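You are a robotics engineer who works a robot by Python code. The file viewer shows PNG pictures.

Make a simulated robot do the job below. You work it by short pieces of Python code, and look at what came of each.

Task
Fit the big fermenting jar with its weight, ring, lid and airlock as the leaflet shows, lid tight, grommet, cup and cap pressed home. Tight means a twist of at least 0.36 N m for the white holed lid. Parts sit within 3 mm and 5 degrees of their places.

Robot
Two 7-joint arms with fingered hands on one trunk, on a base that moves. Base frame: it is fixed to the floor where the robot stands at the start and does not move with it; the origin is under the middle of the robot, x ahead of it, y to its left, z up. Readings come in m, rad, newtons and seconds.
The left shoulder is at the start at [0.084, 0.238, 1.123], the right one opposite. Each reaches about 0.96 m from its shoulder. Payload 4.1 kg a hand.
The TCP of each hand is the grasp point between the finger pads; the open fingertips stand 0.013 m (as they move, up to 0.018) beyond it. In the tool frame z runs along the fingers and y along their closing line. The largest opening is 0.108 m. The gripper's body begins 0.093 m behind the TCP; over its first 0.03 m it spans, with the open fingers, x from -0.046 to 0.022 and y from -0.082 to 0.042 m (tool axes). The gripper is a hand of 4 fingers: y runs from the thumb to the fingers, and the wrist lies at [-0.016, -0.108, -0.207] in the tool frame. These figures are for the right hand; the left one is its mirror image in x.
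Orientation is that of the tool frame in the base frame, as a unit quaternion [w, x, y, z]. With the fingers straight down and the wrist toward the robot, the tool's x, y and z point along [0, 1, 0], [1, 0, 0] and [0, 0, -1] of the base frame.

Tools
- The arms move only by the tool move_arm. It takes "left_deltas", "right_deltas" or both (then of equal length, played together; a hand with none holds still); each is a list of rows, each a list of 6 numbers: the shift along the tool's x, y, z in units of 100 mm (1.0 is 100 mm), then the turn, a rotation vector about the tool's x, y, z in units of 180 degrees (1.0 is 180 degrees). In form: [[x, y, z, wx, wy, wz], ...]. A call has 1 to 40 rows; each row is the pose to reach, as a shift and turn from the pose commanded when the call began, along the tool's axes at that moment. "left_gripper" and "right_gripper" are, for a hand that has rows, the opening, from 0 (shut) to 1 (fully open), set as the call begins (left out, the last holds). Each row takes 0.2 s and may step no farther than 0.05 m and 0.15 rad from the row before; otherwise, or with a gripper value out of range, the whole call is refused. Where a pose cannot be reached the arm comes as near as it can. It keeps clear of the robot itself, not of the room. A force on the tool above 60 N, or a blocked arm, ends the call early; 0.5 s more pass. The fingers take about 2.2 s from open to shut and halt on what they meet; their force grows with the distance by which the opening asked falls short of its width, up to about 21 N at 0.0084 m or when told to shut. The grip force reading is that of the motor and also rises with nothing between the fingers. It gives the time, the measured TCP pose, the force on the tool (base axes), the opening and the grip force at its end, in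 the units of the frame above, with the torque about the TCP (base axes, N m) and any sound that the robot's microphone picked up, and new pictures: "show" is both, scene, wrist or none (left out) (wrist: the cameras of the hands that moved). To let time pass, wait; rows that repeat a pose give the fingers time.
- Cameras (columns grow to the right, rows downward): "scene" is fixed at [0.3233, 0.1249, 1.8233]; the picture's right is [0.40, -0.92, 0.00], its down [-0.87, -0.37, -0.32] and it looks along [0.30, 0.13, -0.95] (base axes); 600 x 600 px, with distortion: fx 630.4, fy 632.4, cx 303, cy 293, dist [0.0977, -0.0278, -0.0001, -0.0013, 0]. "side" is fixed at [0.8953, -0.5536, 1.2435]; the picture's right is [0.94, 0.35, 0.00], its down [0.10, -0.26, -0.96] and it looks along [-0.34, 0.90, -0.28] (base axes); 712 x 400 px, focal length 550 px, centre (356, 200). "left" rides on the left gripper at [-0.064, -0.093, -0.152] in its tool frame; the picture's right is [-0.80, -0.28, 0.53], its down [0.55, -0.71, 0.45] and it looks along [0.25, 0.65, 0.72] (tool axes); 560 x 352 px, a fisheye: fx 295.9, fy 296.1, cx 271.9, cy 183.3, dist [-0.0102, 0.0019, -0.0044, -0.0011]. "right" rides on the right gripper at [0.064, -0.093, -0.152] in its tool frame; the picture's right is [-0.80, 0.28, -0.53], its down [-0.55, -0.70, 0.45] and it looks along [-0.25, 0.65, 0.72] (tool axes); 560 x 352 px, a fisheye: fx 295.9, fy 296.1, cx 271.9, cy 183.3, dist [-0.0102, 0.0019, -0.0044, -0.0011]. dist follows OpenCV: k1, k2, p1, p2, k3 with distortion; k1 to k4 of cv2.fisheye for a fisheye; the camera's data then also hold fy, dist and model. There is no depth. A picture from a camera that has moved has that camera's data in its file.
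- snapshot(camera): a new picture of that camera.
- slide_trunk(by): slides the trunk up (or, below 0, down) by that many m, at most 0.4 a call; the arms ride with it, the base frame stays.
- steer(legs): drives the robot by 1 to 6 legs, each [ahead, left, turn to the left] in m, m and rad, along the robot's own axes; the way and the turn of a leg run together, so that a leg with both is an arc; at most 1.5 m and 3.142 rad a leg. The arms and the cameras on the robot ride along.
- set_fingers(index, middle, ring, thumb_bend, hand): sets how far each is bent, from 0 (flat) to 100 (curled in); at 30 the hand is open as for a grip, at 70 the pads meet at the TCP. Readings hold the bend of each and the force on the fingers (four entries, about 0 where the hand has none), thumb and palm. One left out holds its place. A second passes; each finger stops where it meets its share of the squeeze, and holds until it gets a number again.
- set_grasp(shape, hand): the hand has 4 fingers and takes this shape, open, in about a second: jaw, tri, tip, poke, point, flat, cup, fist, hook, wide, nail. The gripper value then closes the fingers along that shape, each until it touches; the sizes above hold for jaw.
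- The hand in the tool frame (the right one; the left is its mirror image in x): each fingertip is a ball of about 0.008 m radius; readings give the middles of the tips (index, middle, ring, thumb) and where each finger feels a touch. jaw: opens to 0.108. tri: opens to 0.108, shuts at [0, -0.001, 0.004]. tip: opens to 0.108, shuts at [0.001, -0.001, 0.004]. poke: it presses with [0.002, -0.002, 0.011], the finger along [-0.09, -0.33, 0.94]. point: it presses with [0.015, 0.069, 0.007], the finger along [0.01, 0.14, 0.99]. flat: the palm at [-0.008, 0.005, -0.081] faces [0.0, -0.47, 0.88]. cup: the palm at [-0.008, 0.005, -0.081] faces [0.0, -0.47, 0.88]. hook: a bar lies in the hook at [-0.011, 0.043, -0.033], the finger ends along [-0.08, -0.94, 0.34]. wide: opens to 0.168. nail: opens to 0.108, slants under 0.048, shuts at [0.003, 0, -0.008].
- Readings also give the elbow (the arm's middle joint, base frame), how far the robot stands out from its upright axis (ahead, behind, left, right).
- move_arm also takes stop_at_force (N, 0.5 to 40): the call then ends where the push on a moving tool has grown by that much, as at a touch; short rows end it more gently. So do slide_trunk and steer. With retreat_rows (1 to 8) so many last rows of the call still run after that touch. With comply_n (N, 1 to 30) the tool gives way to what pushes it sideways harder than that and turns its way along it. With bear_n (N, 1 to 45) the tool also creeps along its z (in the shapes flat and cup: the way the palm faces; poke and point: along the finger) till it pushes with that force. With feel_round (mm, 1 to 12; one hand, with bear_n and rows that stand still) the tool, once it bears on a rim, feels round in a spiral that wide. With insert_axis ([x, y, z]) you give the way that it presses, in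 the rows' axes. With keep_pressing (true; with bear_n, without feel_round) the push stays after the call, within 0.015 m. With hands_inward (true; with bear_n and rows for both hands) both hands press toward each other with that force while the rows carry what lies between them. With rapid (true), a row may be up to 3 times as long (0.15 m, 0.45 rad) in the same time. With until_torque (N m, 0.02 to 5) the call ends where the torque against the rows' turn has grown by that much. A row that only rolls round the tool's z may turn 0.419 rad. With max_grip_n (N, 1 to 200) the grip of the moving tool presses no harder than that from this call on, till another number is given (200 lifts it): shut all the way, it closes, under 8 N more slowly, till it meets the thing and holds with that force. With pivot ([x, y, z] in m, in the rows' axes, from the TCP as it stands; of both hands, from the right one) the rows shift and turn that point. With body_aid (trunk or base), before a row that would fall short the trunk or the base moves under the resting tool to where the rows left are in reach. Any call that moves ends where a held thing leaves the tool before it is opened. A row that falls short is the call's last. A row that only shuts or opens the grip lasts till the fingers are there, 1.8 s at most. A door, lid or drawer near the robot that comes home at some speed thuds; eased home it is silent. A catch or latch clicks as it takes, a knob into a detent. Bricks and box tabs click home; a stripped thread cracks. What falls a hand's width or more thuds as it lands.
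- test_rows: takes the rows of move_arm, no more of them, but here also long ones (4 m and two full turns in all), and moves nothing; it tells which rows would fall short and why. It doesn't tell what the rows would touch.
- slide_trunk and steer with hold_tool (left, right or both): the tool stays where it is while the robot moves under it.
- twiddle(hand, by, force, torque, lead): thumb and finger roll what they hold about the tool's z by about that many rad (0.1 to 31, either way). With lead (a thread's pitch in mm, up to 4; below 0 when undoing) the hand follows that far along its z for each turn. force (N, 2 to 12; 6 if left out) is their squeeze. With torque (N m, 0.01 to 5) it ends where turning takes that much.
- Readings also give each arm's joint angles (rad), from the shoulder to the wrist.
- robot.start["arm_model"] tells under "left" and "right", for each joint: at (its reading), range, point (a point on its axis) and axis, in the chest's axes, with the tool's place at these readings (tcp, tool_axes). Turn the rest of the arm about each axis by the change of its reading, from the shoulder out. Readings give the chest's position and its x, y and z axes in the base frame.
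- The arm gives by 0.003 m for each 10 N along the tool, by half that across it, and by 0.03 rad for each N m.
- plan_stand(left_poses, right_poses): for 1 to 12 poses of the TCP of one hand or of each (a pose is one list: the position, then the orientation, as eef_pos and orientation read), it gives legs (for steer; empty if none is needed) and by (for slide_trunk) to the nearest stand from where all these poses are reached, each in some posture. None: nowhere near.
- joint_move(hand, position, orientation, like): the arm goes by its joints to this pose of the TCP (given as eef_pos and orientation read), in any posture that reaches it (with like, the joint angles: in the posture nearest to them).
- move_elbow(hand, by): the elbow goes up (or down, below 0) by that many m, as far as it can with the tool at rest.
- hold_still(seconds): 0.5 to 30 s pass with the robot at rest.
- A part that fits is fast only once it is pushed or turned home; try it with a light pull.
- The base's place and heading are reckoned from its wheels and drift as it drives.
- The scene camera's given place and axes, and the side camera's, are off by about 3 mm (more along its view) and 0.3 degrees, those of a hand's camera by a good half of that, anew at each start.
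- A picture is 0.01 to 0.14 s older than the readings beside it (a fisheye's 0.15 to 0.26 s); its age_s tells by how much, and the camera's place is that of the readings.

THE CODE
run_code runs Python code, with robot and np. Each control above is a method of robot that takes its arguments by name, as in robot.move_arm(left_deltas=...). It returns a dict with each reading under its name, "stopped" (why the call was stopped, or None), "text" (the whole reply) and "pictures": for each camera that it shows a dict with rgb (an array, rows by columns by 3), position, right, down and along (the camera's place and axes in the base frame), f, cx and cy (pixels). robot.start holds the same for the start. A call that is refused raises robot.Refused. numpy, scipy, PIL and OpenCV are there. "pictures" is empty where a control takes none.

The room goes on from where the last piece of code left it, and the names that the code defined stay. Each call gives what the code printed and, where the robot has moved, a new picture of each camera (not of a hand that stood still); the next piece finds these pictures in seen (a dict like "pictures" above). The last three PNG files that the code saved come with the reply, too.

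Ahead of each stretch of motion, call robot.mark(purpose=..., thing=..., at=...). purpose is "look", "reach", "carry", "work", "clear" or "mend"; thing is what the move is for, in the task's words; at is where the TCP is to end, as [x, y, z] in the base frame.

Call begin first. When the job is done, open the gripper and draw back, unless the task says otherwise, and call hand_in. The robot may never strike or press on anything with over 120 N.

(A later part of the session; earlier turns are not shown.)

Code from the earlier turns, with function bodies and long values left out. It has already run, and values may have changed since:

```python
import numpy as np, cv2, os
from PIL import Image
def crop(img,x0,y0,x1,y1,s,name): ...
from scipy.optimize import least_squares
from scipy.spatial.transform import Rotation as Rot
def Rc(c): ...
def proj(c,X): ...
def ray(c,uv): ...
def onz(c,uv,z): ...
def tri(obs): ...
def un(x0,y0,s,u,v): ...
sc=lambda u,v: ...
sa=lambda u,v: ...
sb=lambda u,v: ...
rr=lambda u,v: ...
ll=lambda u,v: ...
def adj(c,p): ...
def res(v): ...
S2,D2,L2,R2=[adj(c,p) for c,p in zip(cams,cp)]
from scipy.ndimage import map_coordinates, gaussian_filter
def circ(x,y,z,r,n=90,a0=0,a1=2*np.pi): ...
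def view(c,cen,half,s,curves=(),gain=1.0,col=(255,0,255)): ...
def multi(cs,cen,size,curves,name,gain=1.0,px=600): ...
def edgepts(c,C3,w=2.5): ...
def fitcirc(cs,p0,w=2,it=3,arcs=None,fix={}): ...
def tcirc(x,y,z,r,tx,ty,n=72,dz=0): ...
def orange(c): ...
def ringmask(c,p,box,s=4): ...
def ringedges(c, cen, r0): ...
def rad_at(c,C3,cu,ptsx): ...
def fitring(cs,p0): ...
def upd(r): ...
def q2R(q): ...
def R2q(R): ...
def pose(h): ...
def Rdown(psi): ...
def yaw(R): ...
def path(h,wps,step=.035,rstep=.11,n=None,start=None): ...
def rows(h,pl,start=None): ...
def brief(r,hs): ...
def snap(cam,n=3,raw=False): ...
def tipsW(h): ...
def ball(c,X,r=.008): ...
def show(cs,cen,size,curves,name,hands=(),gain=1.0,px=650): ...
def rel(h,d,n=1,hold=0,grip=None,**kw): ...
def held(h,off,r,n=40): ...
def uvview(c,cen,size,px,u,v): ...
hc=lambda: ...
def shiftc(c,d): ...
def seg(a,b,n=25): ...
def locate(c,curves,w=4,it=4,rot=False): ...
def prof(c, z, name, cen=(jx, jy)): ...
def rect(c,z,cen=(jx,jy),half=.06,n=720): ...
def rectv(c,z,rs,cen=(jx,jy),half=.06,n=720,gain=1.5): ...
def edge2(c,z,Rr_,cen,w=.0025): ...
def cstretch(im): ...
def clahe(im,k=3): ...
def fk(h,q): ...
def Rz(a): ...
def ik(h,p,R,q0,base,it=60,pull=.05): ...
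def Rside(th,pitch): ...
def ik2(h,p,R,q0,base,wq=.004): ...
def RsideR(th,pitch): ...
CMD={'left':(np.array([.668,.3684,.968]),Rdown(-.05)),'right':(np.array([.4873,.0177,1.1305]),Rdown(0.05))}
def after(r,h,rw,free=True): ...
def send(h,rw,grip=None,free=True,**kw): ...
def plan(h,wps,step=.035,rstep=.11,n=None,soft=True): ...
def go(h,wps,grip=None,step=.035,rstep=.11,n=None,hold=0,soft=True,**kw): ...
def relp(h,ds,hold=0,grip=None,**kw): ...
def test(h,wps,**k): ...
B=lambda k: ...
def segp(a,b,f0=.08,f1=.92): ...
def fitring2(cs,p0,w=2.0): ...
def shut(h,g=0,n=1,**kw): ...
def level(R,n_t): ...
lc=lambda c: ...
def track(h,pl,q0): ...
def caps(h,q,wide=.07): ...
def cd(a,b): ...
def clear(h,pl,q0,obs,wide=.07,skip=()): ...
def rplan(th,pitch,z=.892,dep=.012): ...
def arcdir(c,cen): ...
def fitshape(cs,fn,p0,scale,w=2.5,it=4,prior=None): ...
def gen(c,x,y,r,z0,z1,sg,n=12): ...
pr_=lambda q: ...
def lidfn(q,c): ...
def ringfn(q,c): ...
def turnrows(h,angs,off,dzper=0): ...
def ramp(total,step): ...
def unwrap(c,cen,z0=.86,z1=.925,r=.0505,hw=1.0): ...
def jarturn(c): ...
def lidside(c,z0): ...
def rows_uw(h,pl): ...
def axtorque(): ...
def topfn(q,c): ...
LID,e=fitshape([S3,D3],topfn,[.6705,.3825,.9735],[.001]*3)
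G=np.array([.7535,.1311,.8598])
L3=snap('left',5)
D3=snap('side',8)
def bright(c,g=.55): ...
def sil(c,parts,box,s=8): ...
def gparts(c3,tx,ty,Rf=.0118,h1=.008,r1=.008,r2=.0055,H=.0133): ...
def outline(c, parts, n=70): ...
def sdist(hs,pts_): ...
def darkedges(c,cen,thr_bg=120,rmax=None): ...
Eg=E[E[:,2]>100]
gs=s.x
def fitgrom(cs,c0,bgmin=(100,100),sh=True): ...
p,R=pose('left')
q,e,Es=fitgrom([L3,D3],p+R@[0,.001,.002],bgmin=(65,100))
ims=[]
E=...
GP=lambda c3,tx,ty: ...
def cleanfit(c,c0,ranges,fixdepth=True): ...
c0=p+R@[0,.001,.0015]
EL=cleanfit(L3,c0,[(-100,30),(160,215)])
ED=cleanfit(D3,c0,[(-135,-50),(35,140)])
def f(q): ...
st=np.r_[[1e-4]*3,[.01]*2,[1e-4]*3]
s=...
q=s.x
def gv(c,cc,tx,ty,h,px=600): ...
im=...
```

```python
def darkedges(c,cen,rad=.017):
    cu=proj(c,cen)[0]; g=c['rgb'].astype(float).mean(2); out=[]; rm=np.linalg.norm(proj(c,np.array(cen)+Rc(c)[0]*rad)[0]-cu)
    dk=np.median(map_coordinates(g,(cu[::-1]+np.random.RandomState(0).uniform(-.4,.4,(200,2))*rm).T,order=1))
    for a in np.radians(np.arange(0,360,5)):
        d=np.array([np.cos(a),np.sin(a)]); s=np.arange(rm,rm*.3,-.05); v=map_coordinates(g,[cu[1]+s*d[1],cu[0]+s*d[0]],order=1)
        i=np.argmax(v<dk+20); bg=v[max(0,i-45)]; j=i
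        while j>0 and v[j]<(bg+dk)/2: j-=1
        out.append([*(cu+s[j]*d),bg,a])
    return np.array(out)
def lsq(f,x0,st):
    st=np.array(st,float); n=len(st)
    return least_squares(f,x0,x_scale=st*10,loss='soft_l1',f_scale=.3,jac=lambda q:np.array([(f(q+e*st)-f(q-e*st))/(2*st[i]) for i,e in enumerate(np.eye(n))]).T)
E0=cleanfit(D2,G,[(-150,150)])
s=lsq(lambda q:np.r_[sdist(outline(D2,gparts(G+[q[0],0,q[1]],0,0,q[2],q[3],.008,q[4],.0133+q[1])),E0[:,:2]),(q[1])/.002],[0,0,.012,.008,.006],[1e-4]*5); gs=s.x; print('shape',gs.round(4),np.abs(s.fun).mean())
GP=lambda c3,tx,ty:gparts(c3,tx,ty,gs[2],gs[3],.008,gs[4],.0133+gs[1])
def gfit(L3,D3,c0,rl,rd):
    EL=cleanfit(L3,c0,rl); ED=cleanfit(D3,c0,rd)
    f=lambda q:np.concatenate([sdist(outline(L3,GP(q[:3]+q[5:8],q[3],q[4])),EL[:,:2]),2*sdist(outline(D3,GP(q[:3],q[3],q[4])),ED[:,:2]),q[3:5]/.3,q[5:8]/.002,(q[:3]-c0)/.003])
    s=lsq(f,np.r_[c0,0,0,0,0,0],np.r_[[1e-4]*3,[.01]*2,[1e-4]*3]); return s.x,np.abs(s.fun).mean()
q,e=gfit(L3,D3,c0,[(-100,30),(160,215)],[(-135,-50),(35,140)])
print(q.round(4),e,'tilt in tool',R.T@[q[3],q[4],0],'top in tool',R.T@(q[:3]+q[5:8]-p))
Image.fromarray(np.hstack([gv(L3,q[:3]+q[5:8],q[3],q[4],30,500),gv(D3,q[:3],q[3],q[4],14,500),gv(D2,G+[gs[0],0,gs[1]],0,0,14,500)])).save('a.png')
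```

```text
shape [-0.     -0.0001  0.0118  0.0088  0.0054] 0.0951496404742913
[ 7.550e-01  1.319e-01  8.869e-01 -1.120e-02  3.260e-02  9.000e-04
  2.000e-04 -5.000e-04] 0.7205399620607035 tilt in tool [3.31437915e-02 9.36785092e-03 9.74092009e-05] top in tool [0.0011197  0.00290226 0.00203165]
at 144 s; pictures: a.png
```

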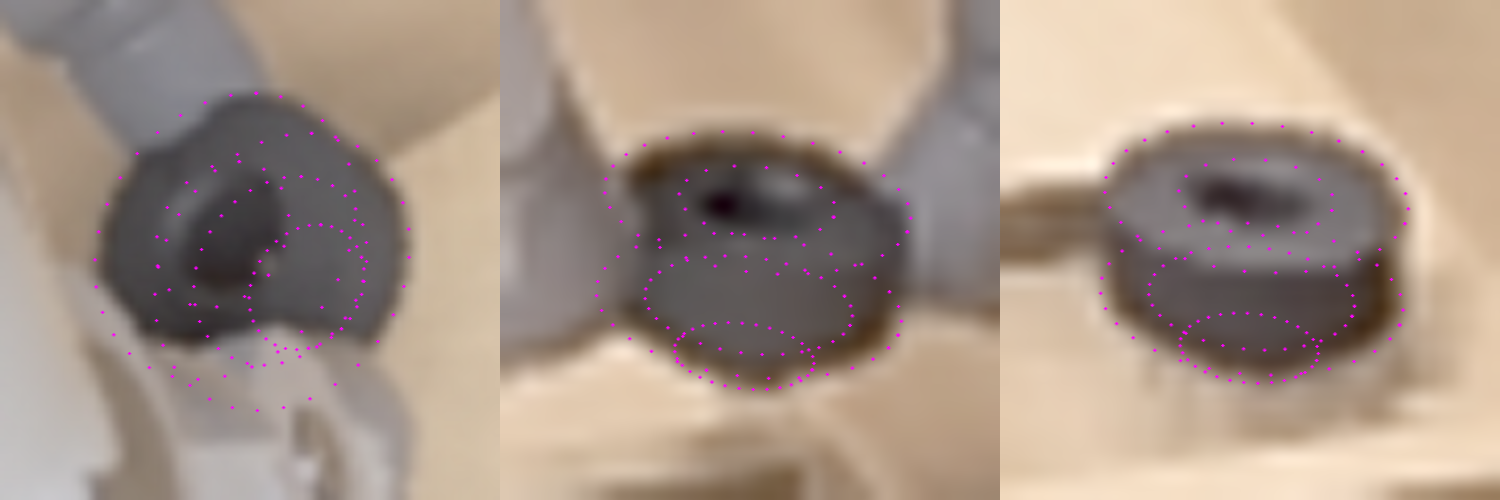

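```python
GOFF=np.array([.0008,.0018,.002]); gn=Rot.from_rotvec([.028,.005,0]).as_matrix()@[0,0,-1]
Rj=level(Rdown(13),gn); tj=LID+[.0015,-.001,.0185]-Rj@GOFF; print(tj)
wp=[([.745,.16,.965],None),([.70,.31,1.025],Rdown(18)),(tj+[.002,-.006,.018],Rj),(tj,Rj)]
r=go('left',wp,step=.03,hold=2)
L3=snap('left',5); D3=snap('side',8); p,R=pose('left')
show([L3,D3],LID+[0,0,.008],.06,[circ(*LID,.0472,60),circ(*LID,.0082,20)],'a.png',px=750)
```

```text
[0.67052698 0.38173654 0.99447237]
t 148.7 stopped: None
left p [0.6703 0.3822 0.9938] yaw 13.2 z [ 0.028  0.003 -1.   ] F [0.4, 0.3, 0.5] T [-0.02, -0.03, 0.01] w 0.0188 gf 8.9
  tips [[-0.0001, 0.0175, 0.004], [0.0091, -0.0023, -0.0638], [0.0269, -0.0038, -0.0709], [0.0002, -0.0174, 0.0031]] ff [8.4, 0.0, 0.0, 0.0, 8.4, 0.0] bend [62.0, 100.0, 100.0, 64.0]
  q [1.878, 1.452, -2.039, 2.04, 1.054, -0.883, 1.438] elbow [0.2679, 0.5412, 1.2913]
  > left_mean force: [-0.11, 0.1, -0.04]
  > left_touch: [[-0.0005, 0.0126, 0.004], -, -, [-0.0007, -0.0103, 0.0036]]
  > right_mean force: [0.23, -0.16, -0.08]
  > left joints allow a turn about the tool's z of: [3.665, -2.618]
  meas-cmd left [-0.2  0.5 -0.7] rot [0.002 0.    0.003]
at 149 s; pictures: scene, left, side, a.png
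```

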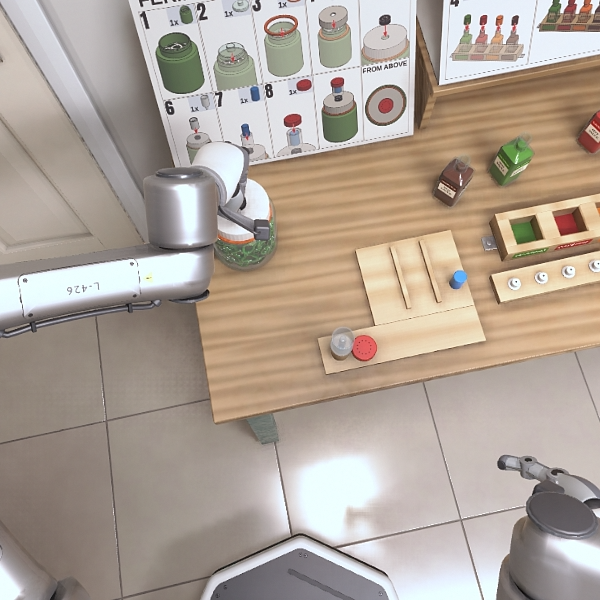

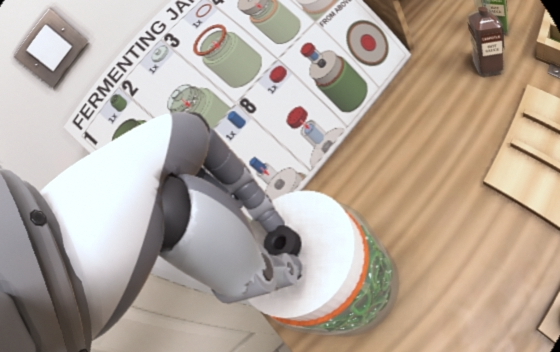

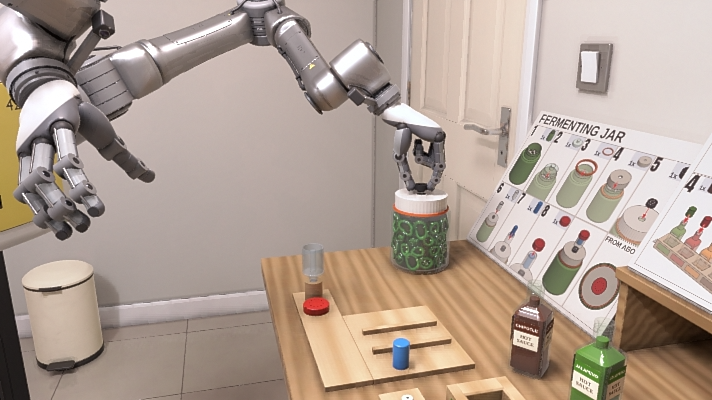

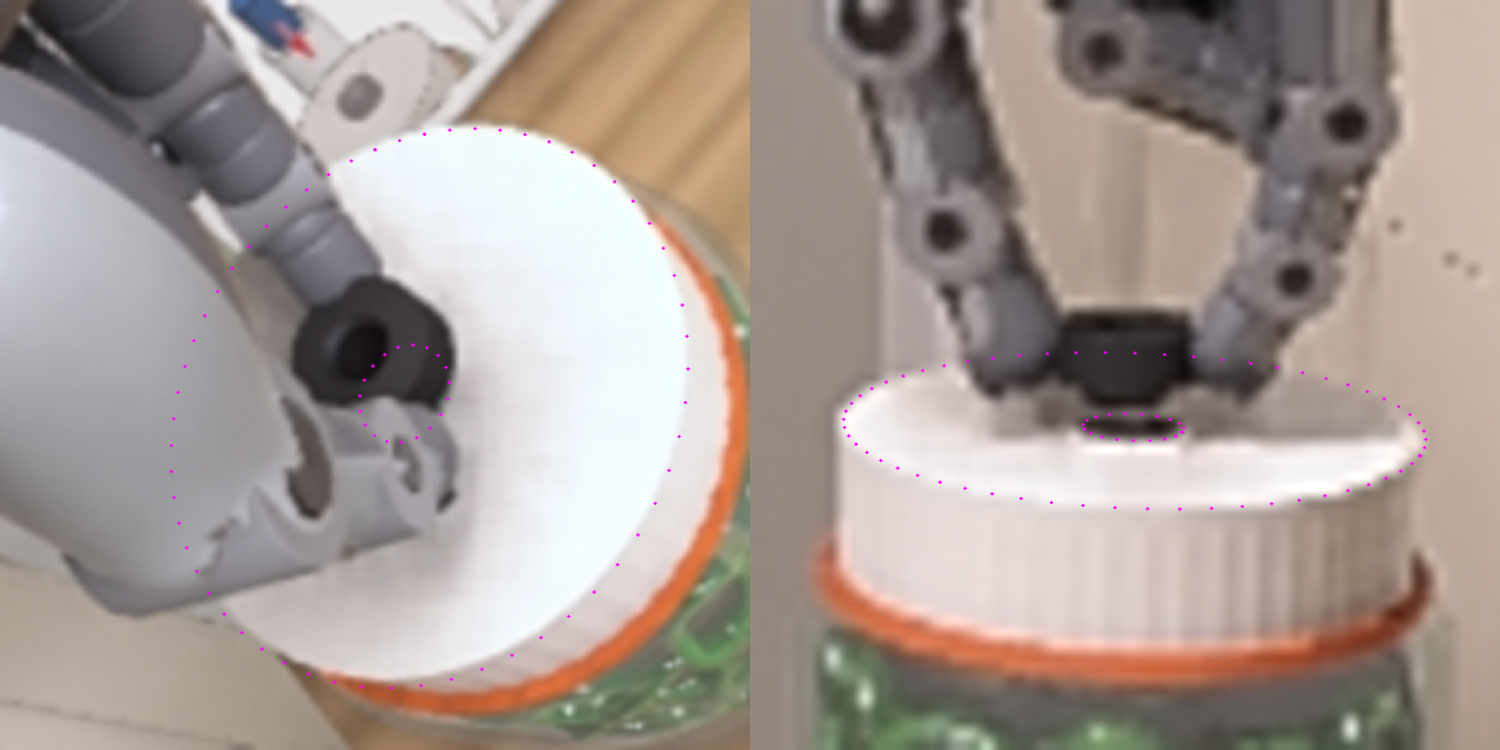

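```python
c0=p+R@GOFF
q,e=gfit(L3,D3,c0,[(-100,30),(160,215)],[(-130,-50),(40,140)])
print(q.round(4),e,'tilt in tool',R.T@[q[3],q[4],0],'top in tool',R.T@(q[:3]+q[5:8]-p))
a=np.hstack([gv(L3,q[:3]+q[5:8],q[3],q[4],30,650),gv(D3,q[:3],q[3],q[4],12,650)])
b=np.hstack([cv2.resize(view(bright(c,.45),q[:3]-[0,0,.005],h,650/2/h,[],gain=1.5),(650,650)) for c,h in((L3,30),(D3,12))])
Image.fromarray(np.vstack([a,b])).save('a.png')
```

```text
[ 6.669e-01  3.817e-01  9.888e-01  1.946e-01 -2.442e-01  4.700e-03
  2.000e-04  3.000e-04] 0.8003710889734743 tilt in tool [-0.28209327  0.13381158  0.00467829] top in tool [-0.0005423   0.00109048  0.00475573]
at 149 s; pictures: a.png
```

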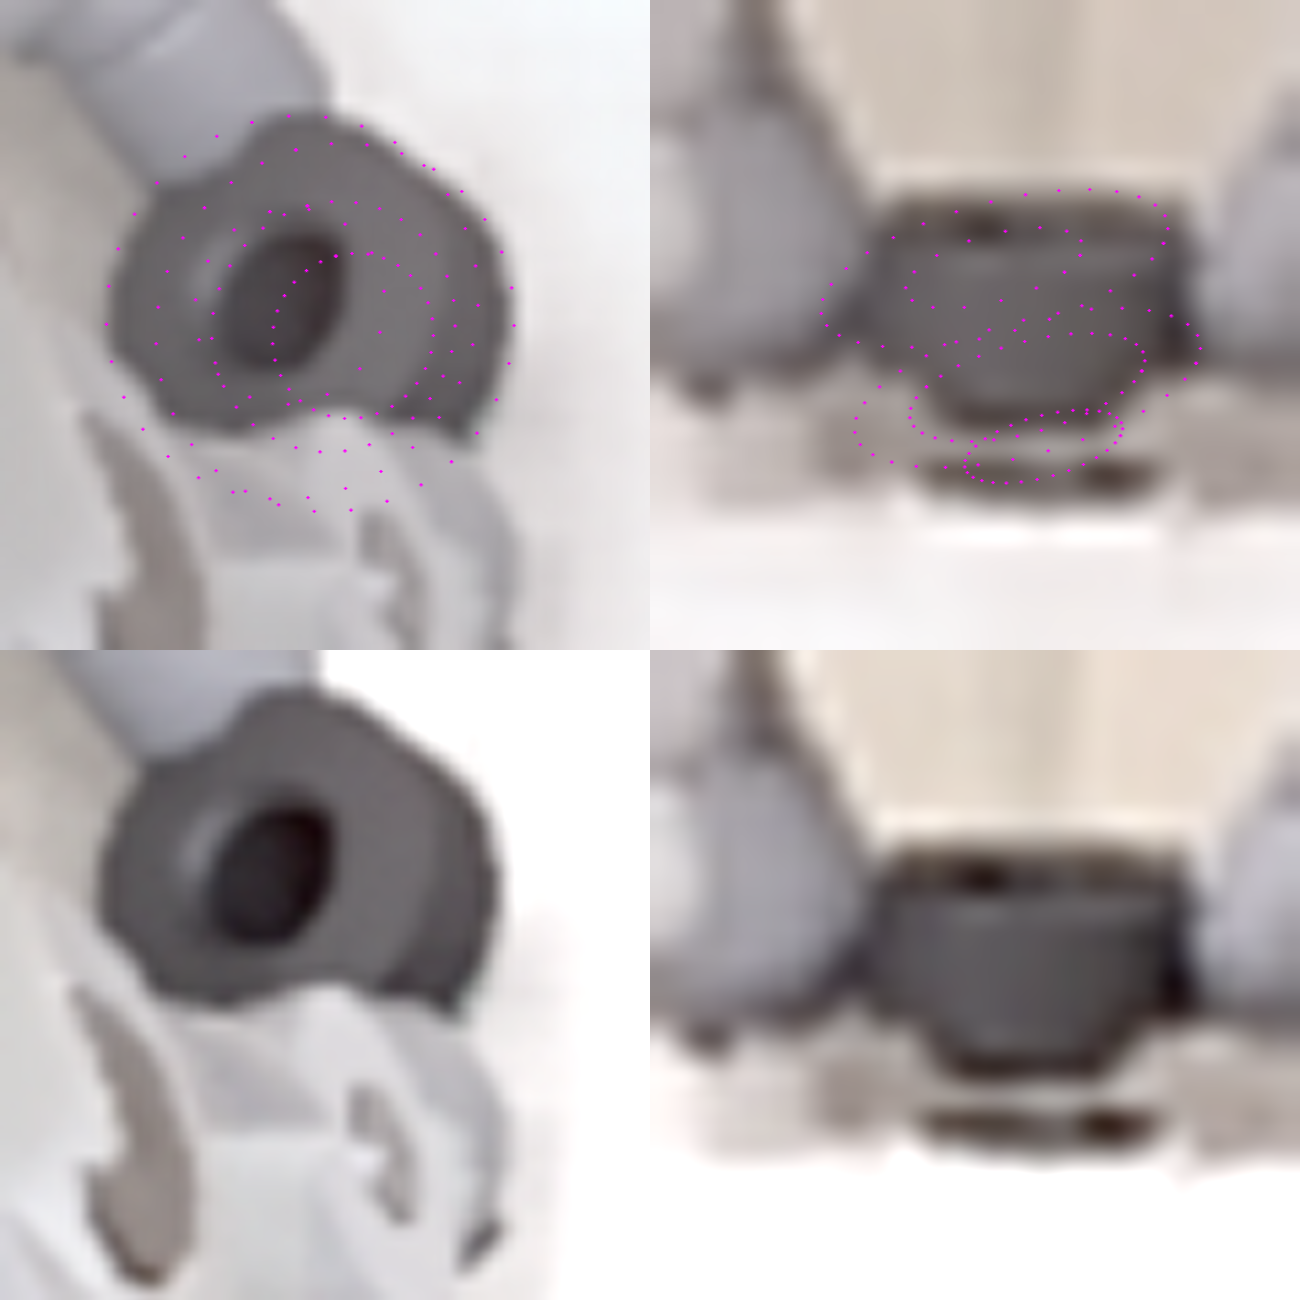

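```python
def uvh(c,cen,h,px,u,v):
    uv=proj(c,cen)[0]; return un(int(round(uv[0]-h)),int(round(uv[1]-h)),px/(2*h),u,v)
def lidL(L3,c0,rng=(-3.9,-.3)):
    fn=lambda q,c:[circ(*q,.0472,90,arcdir(c,q)+rng[0],arcdir(c,q)+rng[1])] if c['name']=='left' else [circ(*q,.0472,60,arcdir(c,q)+1.2,arcdir(c,q)+5.1)]
    return fitshape([L3],fn,c0,[.001]*3,w=3),fn
(lL,e),fn=lidL(L3,LID); print('lid in L',lL.round(4),e)
lD,e=fitshape([D3],fn,LID,[.001]*3,prior=lambda q:np.array([(q-LID)@np.array([-.23,.97,0])/1e-4])); print('lid in D',lD.round(4),e)
Ls=shiftc(L3,LID-lL); Ds=shiftc(D3,LID-lD)
uL=uvh(L3,q[:3]+q[5:8]-[0,0,.005],30,650,273,291); uD=uvh(D3,q[:3]-[0,0,.005],12,650,1027-650,872-650)
T,e=tri([(Ls,uL),(Ds,uD)]); print('grommet top - hole',((T-LID)*1000).round(1),e)
Image.fromarray(np.hstack([gv(Ls,T,0,0,30,650),gv(Ds,T,0,0,12,650)])).save('a.png')
```

```text
lid in L [0.6721 0.3842 0.9731] 0.11023057640974004
lid in D [0.6698 0.3837 0.9739] 0.10051735788320283
grommet top - hole [-0.5 -2.7 18.5] [[0.0, 0.0], [0.0, -0.0]]
at 149 s; pictures: a.png
```

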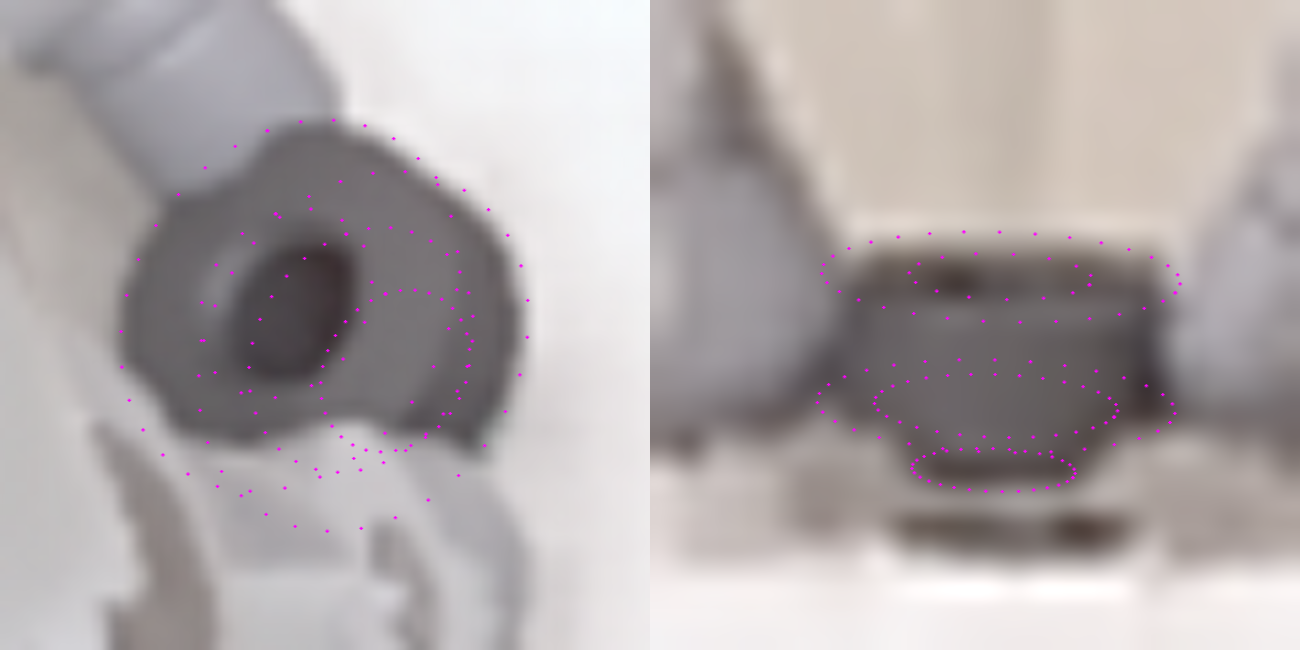

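```python
robot.mark(purpose='carry',thing='grommet',at=[LID[0],LID[1],.985])
ds=[[.0002,.001,-.0005,.045,0,0],[.0005,.0019,-.0015,.085,0,0]]+[[.0005,.0019,-z,.085,0,0] for z in(.003,.0045,.006,.0072,.0084,.0096,.0108)]
r=relp('left',ds,stop_at_force=3)
L3=snap('left',5); D3=snap('side',8); p,R=pose('left')
Image.fromarray(np.hstack([cv2.resize(view(bright(c,.6),LID+[0,0,.005],h,700/2/h,[]),(700,700)) for c,h in((L3,45),(D3,18))])).save('a.png')
```

```text
t 150.3 stopped: stopped in row 6 (left hand): the force on the tool changed by as much as was asked; the commanded pose now lies on the row's line, as far along as the tool got
left p [0.6702 0.3833 0.9894] yaw 13.0 z [ 0.028  0.087 -0.996] F [-0.5, 0.2, 0.3] T [-0.04, 0.02, -0.03] w 0.0199 gf 8.7
  tips [[-0.0001, 0.0175, 0.004], [0.0091, -0.0023, -0.0638], [0.0269, -0.0038, -0.0709], [0.0002, -0.0174, 0.0031]] ff [8.0, 0.0, 0.0, 0.0, 8.5, 0.0] bend [62.0, 100.0, 100.0, 63.0]
  q [1.874, 1.424, -2.046, 2.047, 1.002, -0.949, 1.454] elbow [0.2775, 0.5395, 1.2887]
  > left_touch: [[0.0003, 0.0125, 0.0039], -, -, [-0.0002, -0.0106, 0.0032]]
  > left joints allow a turn about the tool's z of: [3.665, -2.094]
  > stopped in row 6 (left hand): the force on the tool changed by as much as was asked; the commanded pose now lies on the row's line, as far along as the tool got
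at 150 s; pictures: scene, left, side, a.png
```

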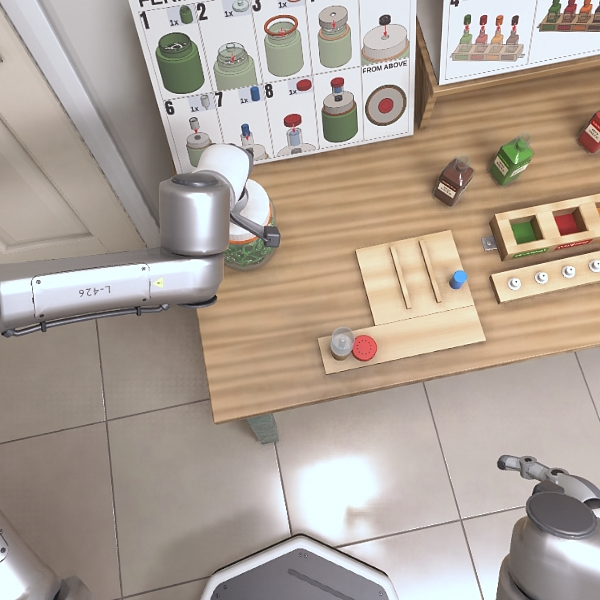

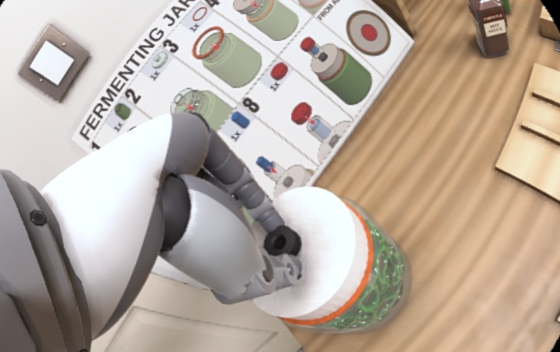

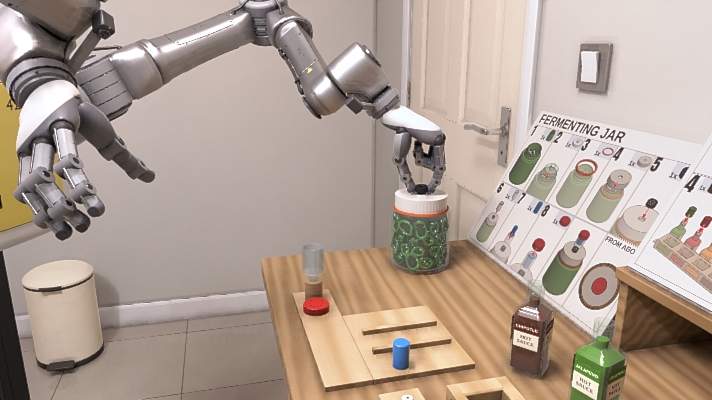

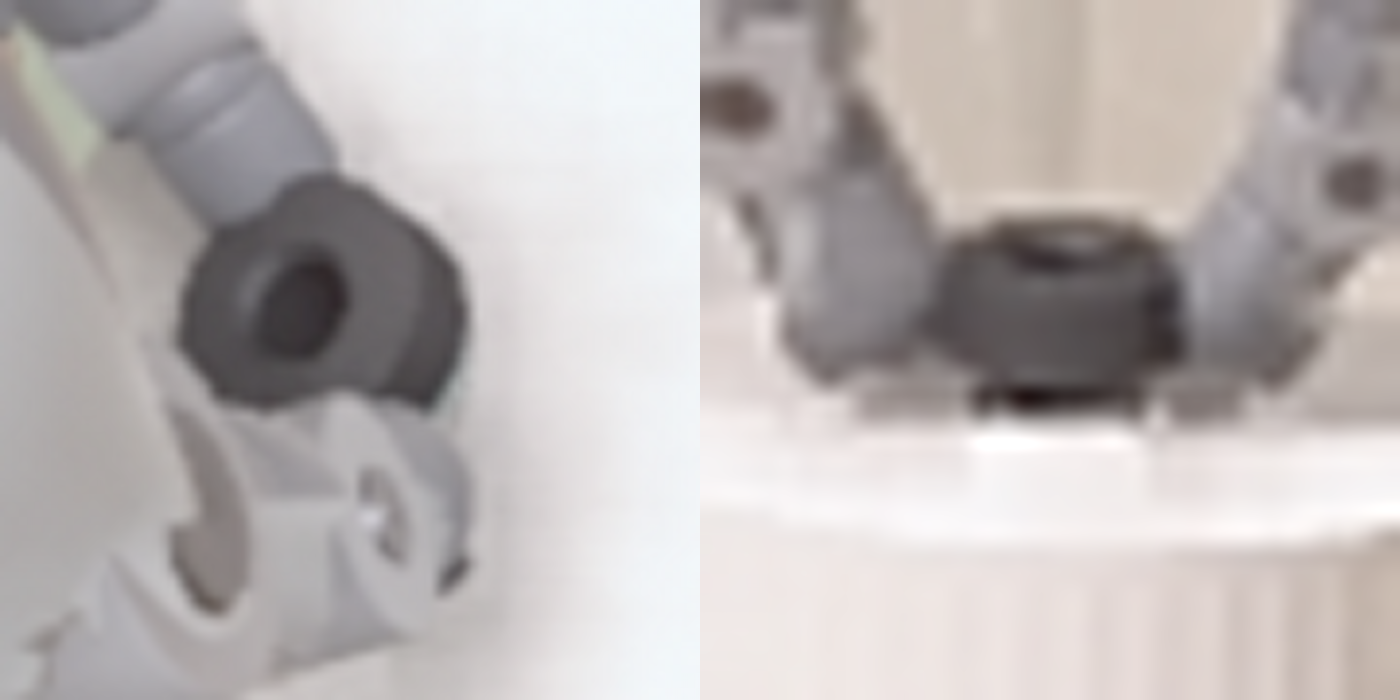

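```python
def gmeas(L3,D3,T0,rl=[(-100,30),(160,215)],rd=[(-130,-50)]):
    (lL,e),fn=lidL(L3,LID+[.001,0,-.001]); lD,e2=fitshape([D3],fn,LID,[.001]*3,prior=lambda q:np.array([(q-LID)@np.array([-.23,.97,0])/1e-4]))
    Ls=shiftc(L3,LID-lL); Ds=shiftc(D3,LID-lD)
    EL=cleanfit(Ls,T0,rl); ED=cleanfit(Ds,T0,rd)
    f=lambda q:np.concatenate([sdist(outline(Ls,GP(q[:3],q[3],q[4])),EL[:,:2]),2*sdist(outline(Ds,GP(q[:3],q[3],q[4])),ED[:,:2]),q[3:5]/.05])
    s=lsq(f,np.r_[T0,0,0],np.r_[[1e-4]*3,[.01]*2]); q=s.x
    print('lid fit',lL.round(4),lD.round(4),round(e,2),round(e2,2),'top-hole mm',((q[:3]-LID)*1000).round(1),'tilt',q[3:].round(3),round(np.abs(s.fun).mean(),2))
    return Ls,Ds,q
Ls,Ds,q=gmeas(L3,D3,LID+[0,0,.0135])
def gv2(c,cc,h,px=700):
    cur=[circ(*cc,.0118,36),circ(cc[0],cc[1],cc[2]-.0088,.0118,36),circ(*LID,.0082,24)]
    return cv2.resize(view(bright(c),cc-[0,0,.005],h,px/2/h,cur),(px,px))
Image.fromarray(np.hstack([gv2(Ls,LID+[0,0,q[2]-LID[2]],32),gv2(Ds,LID+[0,0,q[2]-LID[2]],13)])).save('a.png')
```

```text
lid fit [0.6726 0.3842 0.9725] [0.6697 0.3837 0.9738] 0.11 0.11 top-hole mm [ 0.4  0.1 14.2] tilt [ 0.094 -0.021] 0.25
at 150 s; pictures: a.png
```

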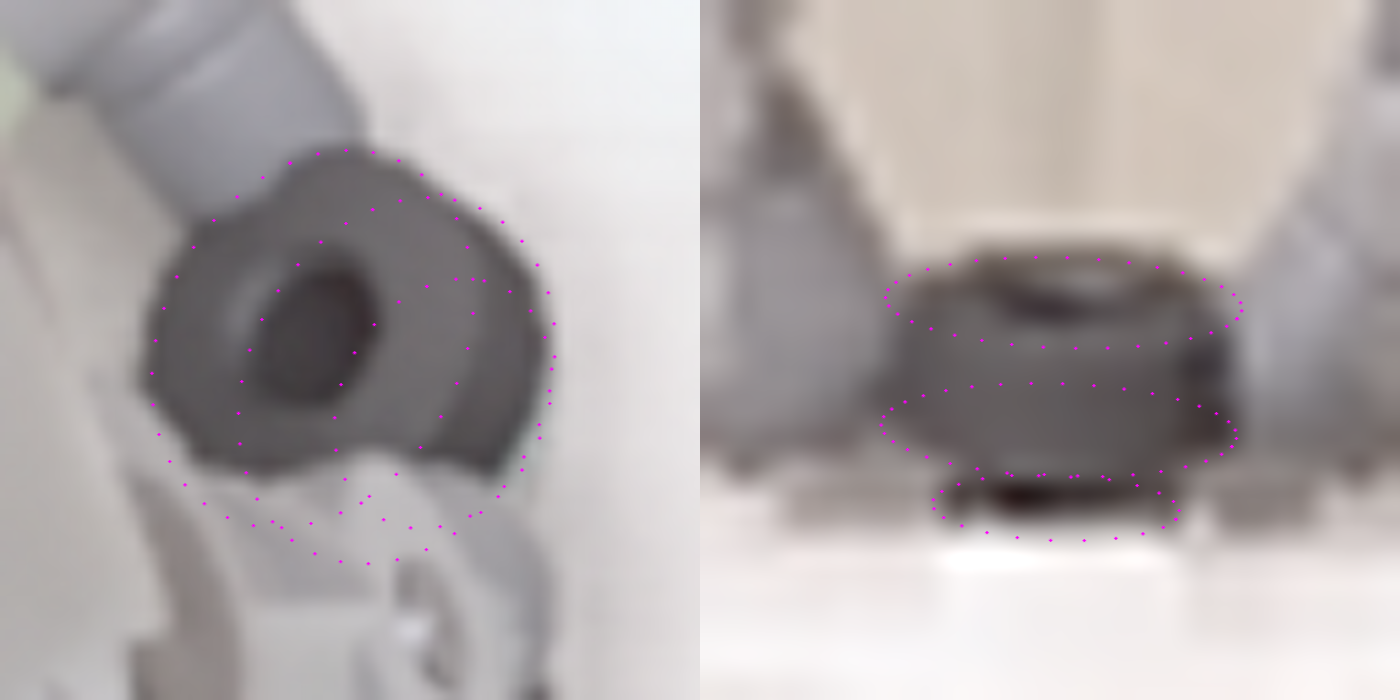

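```python
robot.mark(purpose='work',thing='grommet',at=[LID[0],LID[1],.985])
p,R=pose('left'); dn=(R.T@[0,0,-1.]).tolist()
r=send('left',[[0]*6]*6,bear_n=8,insert_axis=dn)
L3=snap('left',5); D3=snap('side',8)
Ls,Ds,q=gmeas(L3,D3,LID+[0,0,.0115])
Image.fromarray(np.hstack([gv2(Ls,LID+[0,0,q[2]-LID[2]],32),gv2(Ds,LID+[0,0,q[2]-LID[2]],16)])).save('a.png')
```

```text
t 152.0 stopped: None
left p [0.6704 0.3833 0.9891] yaw 13.1 z [ 0.027  0.086 -0.996] F [-0.7, 1.2, 7.3] T [-0.01, 0.14, -0.02] w 0.0207 gf 9.3
  tips [[0.0, 0.0171, 0.0043], [0.0091, -0.0023, -0.0638], [0.0269, -0.0038, -0.0709], [0.0002, -0.0174, 0.0031]] ff [7.7, 0.0, 0.0, 0.1, 14.7, 0.0] bend [62.0, 100.0, 100.0, 63.0]
  q [1.869, 1.422, -2.044, 2.042, 1.004, -0.946, 1.45] elbow [0.2773, 0.5357, 1.2912]
  > left_mean force: [-0.92, 1.1, 7.31]
  > left_touch: [[0.0001, 0.0118, 0.0044], -, -, [-0.001, -0.015, 0.008]]
  > right_mean force: [0.12, 0.06, 0.06]
  > left joints allow a turn about the tool's z of: [3.665, -2.094]
  meas-cmd left [ 0.2  0.  -0.3] rot [-0.002  0.001  0.001]
lid fit [0.6728 0.3842 0.973 ] [0.6698 0.3837 0.9738] 0.12 0.11 top-hole mm [ 0.1 -0.3 14. ] tilt [ 0.104 -0.01 ] 0.22
at 152 s; pictures: scene, side, a.png
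```

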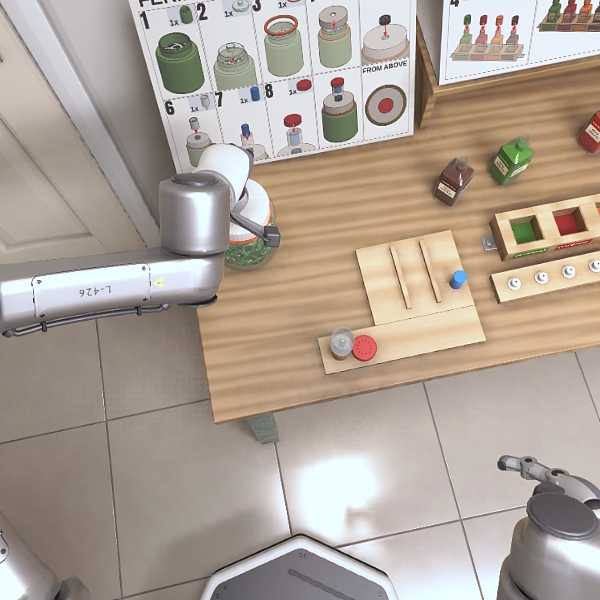

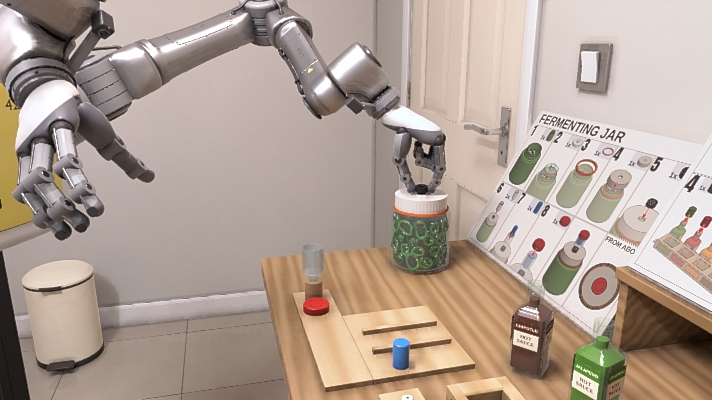

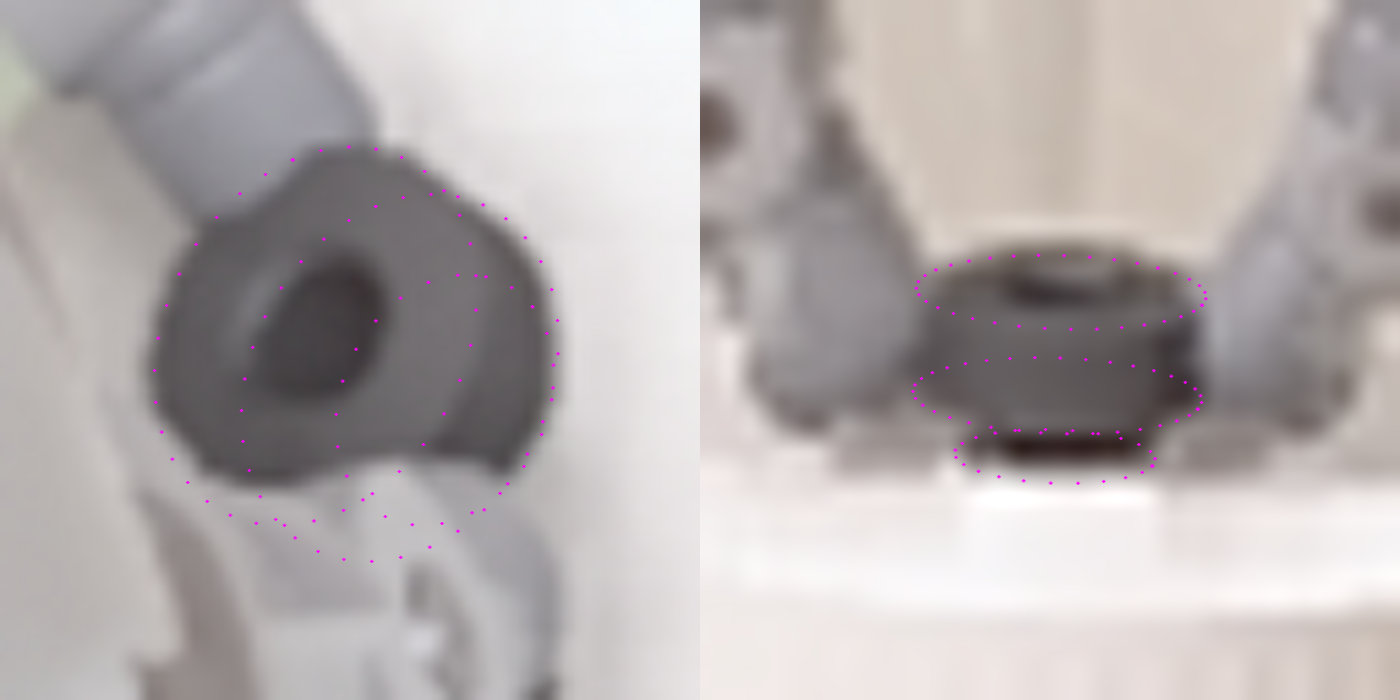

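```python
r=relp('left',[[0,0,.0012],[0,0,.0022]],free=False)
r=shut('left',.031/.108,n=1)
L3=snap('left',5); D3=snap('side',8)
Ls,Ds,q=gmeas(L3,D3,LID+[0,0,.0105])
Image.fromarray(np.hstack([gv2(Ls,LID+[0,0,q[2]-LID[2]],32),gv2(Ds,LID+[0,0,q[2]-LID[2]],16)])).save('a.png')
```

```text
t 152.9 stopped: None
left p [0.6705 0.3834 0.9891] yaw 13.1 z [ 0.027  0.086 -0.996] F [-0.3, -0.3, 2.7] T [0.01, 0.08, 0.0] w 0.0211 gf 9.1
  tips [[0.0, 0.0171, 0.0043], [0.0091, -0.0023, -0.0638], [0.0269, -0.0038, -0.0709], [0.0002, -0.0174, 0.0031]] ff [7.7, 0.0, 0.0, 0.0, 10.6, 0.0] bend [62.0, 100.0, 100.0, 63.0]
  q [1.869, 1.424, -2.042, 2.046, 1.002, -0.948, 1.452] elbow [0.2766, 0.5366, 1.2944]
  > left_touch: [[0.0007, 0.013, 0.0039], -, -, [-0.0004, -0.0135, 0.0059]]
  > left joints allow a turn about the tool's z of: [3.665, -2.094]
  meas-cmd left [ 0.1  0.1 -2.2] rot [0. 0. 0.]
t 154.4 stopped: None
left p [0.6703 0.3831 0.9894] yaw 13.1 z [ 0.029  0.084 -0.996] F [1.7, -0.2, 4.1] T [0.01, 0.09, 0.04] w 0.0302 gf 0.0
  tips [[-0.0007, 0.0216, 0.0036], [0.0091, -0.0023, -0.0638], [0.0269, -0.0038, -0.0709], [0.0006, -0.0213, 0.0024]] ff [0.0, 0.0, 0.0, 0.0, 3.5, 0.1] bend [59.0, 100.0, 100.0, 58.0]
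  q [1.869, 1.424, -2.042, 2.046, 1.002, -0.948, 1.452] elbow [0.2766, 0.5366, 1.2944]
  > left_mean force: [0.65, 0.05, 2.68]
  > left_touch: [-, -, -, [-0.0024, -0.0237, 0.0122]]
  > right_mean force: [-0.1, 0.2, -0.13]
  > left joints allow a turn about the tool's z of: [3.665, -2.094]
  meas-cmd left [-0.1 -0.2 -1.9] rot [-0.001 -0.002 -0.   ]
lid fit [0.6728 0.3851 0.9723] [0.6698 0.3837 0.9738] 0.11 0.1 top-hole mm [0.6 0.7 9.4] tilt [ 0.017 -0.022] 0.17
at 154 s; pictures: scene, left, side, a.png
```

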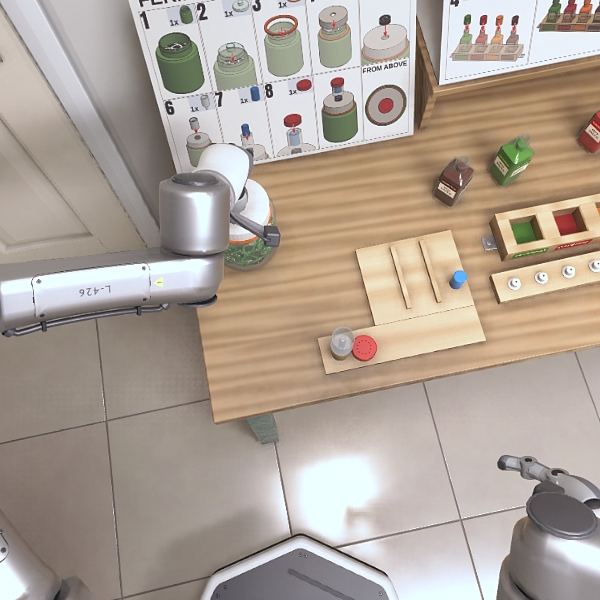

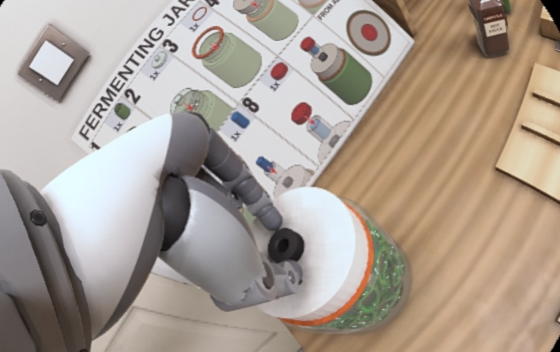

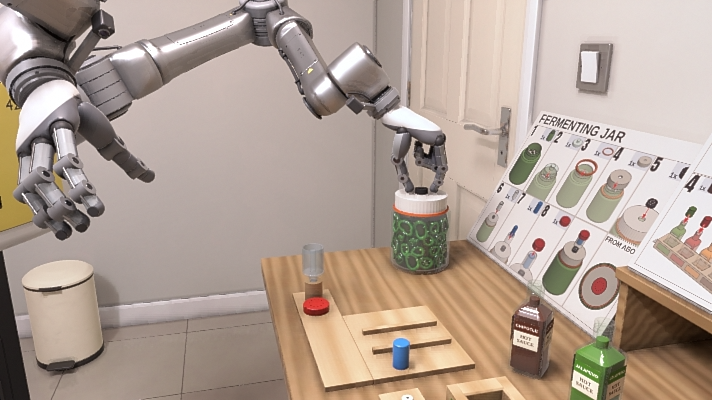

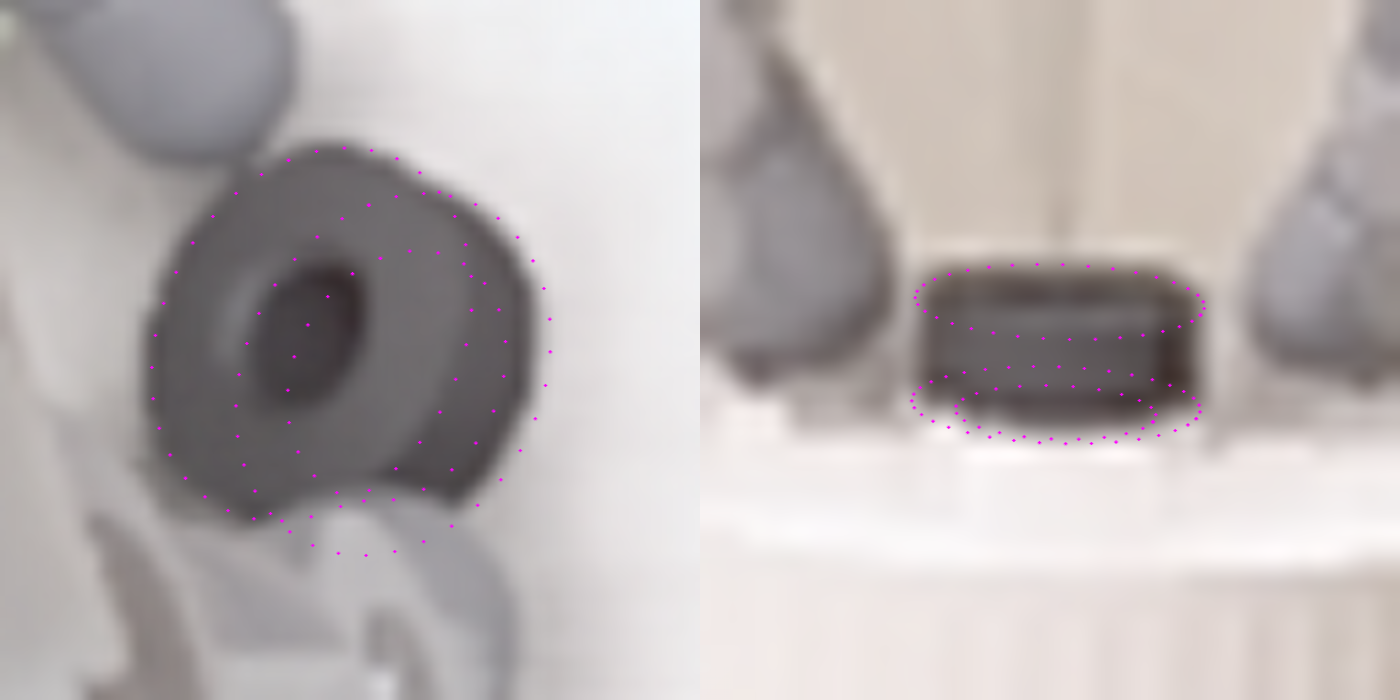

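```python
robot.mark(purpose='work',thing='grommet',at=[.6718,.384,.997])
CMD['left']=(np.array([.6704,.3832,.9888]),pose('left')[1])
r=go('left',[([.6708,.3834,.998],None),([.6716,.3839,1.003],Rdown(13))],step=.006,rstep=.05,soft=False)
r=shut('left',0,n=2,max_grip_n=15)
L3=snap('left',5); D3=snap('side',8)
Ls,Ds,q=gmeas(L3,D3,LID+[0,0,.0095],rl=[(-60,30)])
show([L3,D3],LID+[0,0,.012],.03,[],'a.png',['left'],px=700)
```

```text
t 155.9 stopped: None
left p [0.6713 0.3831 1.0018] yaw 13.1 z [ 0.004  0.002 -1.   ] F [0.6, 0.0, -0.3] T [-0.01, 0.01, 0.01] w 0.0312 gf 0.1
  tips [[0.0006, 0.023, 0.0036], [0.0094, -0.0042, -0.0529], [0.0269, -0.0075, -0.0603], [0.0003, -0.0246, 0.0031]] ff [0.0, 0.0, 0.1, 0.0, 0.0, 0.0] bend [58.0, 94.0, 95.0, 59.0]
  q [1.888, 1.445, -2.014, 2.011, 1.136, -0.904, 1.37] elbow [0.268, 0.5391, 1.2952]
  > left joints allow a turn about the tool's z of: [3.491, -2.618]
  meas-cmd left [-0.3 -0.8 -1.2] rot [ 0.002 -0.004  0.001]
t 158.0 stopped: None
left p [0.6714 0.383  1.0015] yaw 13.1 z [ 0.004  0.005 -1.   ] F [0.5, 0.4, -0.3] T [0.03, 0.0, -0.04] w 0.0 gf 14.8
  tips [[-0.0019, 0.0033, 0.0042], [0.0093, -0.0036, -0.0544], [0.028, -0.008, -0.0646], [-0.0009, -0.0076, 0.0036]] ff [0.0, 0.0, 0.0, 0.0, 0.0, 0.0] bend [70.0, 96.0, 98.0, 70.0]
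  q [1.888, 1.443, -2.016, 2.011, 1.136, -0.906, 1.372] elbow [0.268, 0.5391, 1.2952]
  > left_mean force: [0.02, -0.09, 0.1]
  > right_mean force: [0.1, 0.08, 0.04]
  > left joints allow a turn about the tool's z of: [3.491, -2.618]
  meas-cmd left [-0.1 -0.7 -1.2] rot [ 0.004 -0.003  0.001]
lid fit [0.673  0.3854 0.9728] [0.6698 0.3837 0.9739] 0.13 0.09 top-hole mm [ 0.  -0.3  9.7] tilt [-0.006 -0.009] 1.57
at 158 s; pictures: scene, left, side, a.png
```

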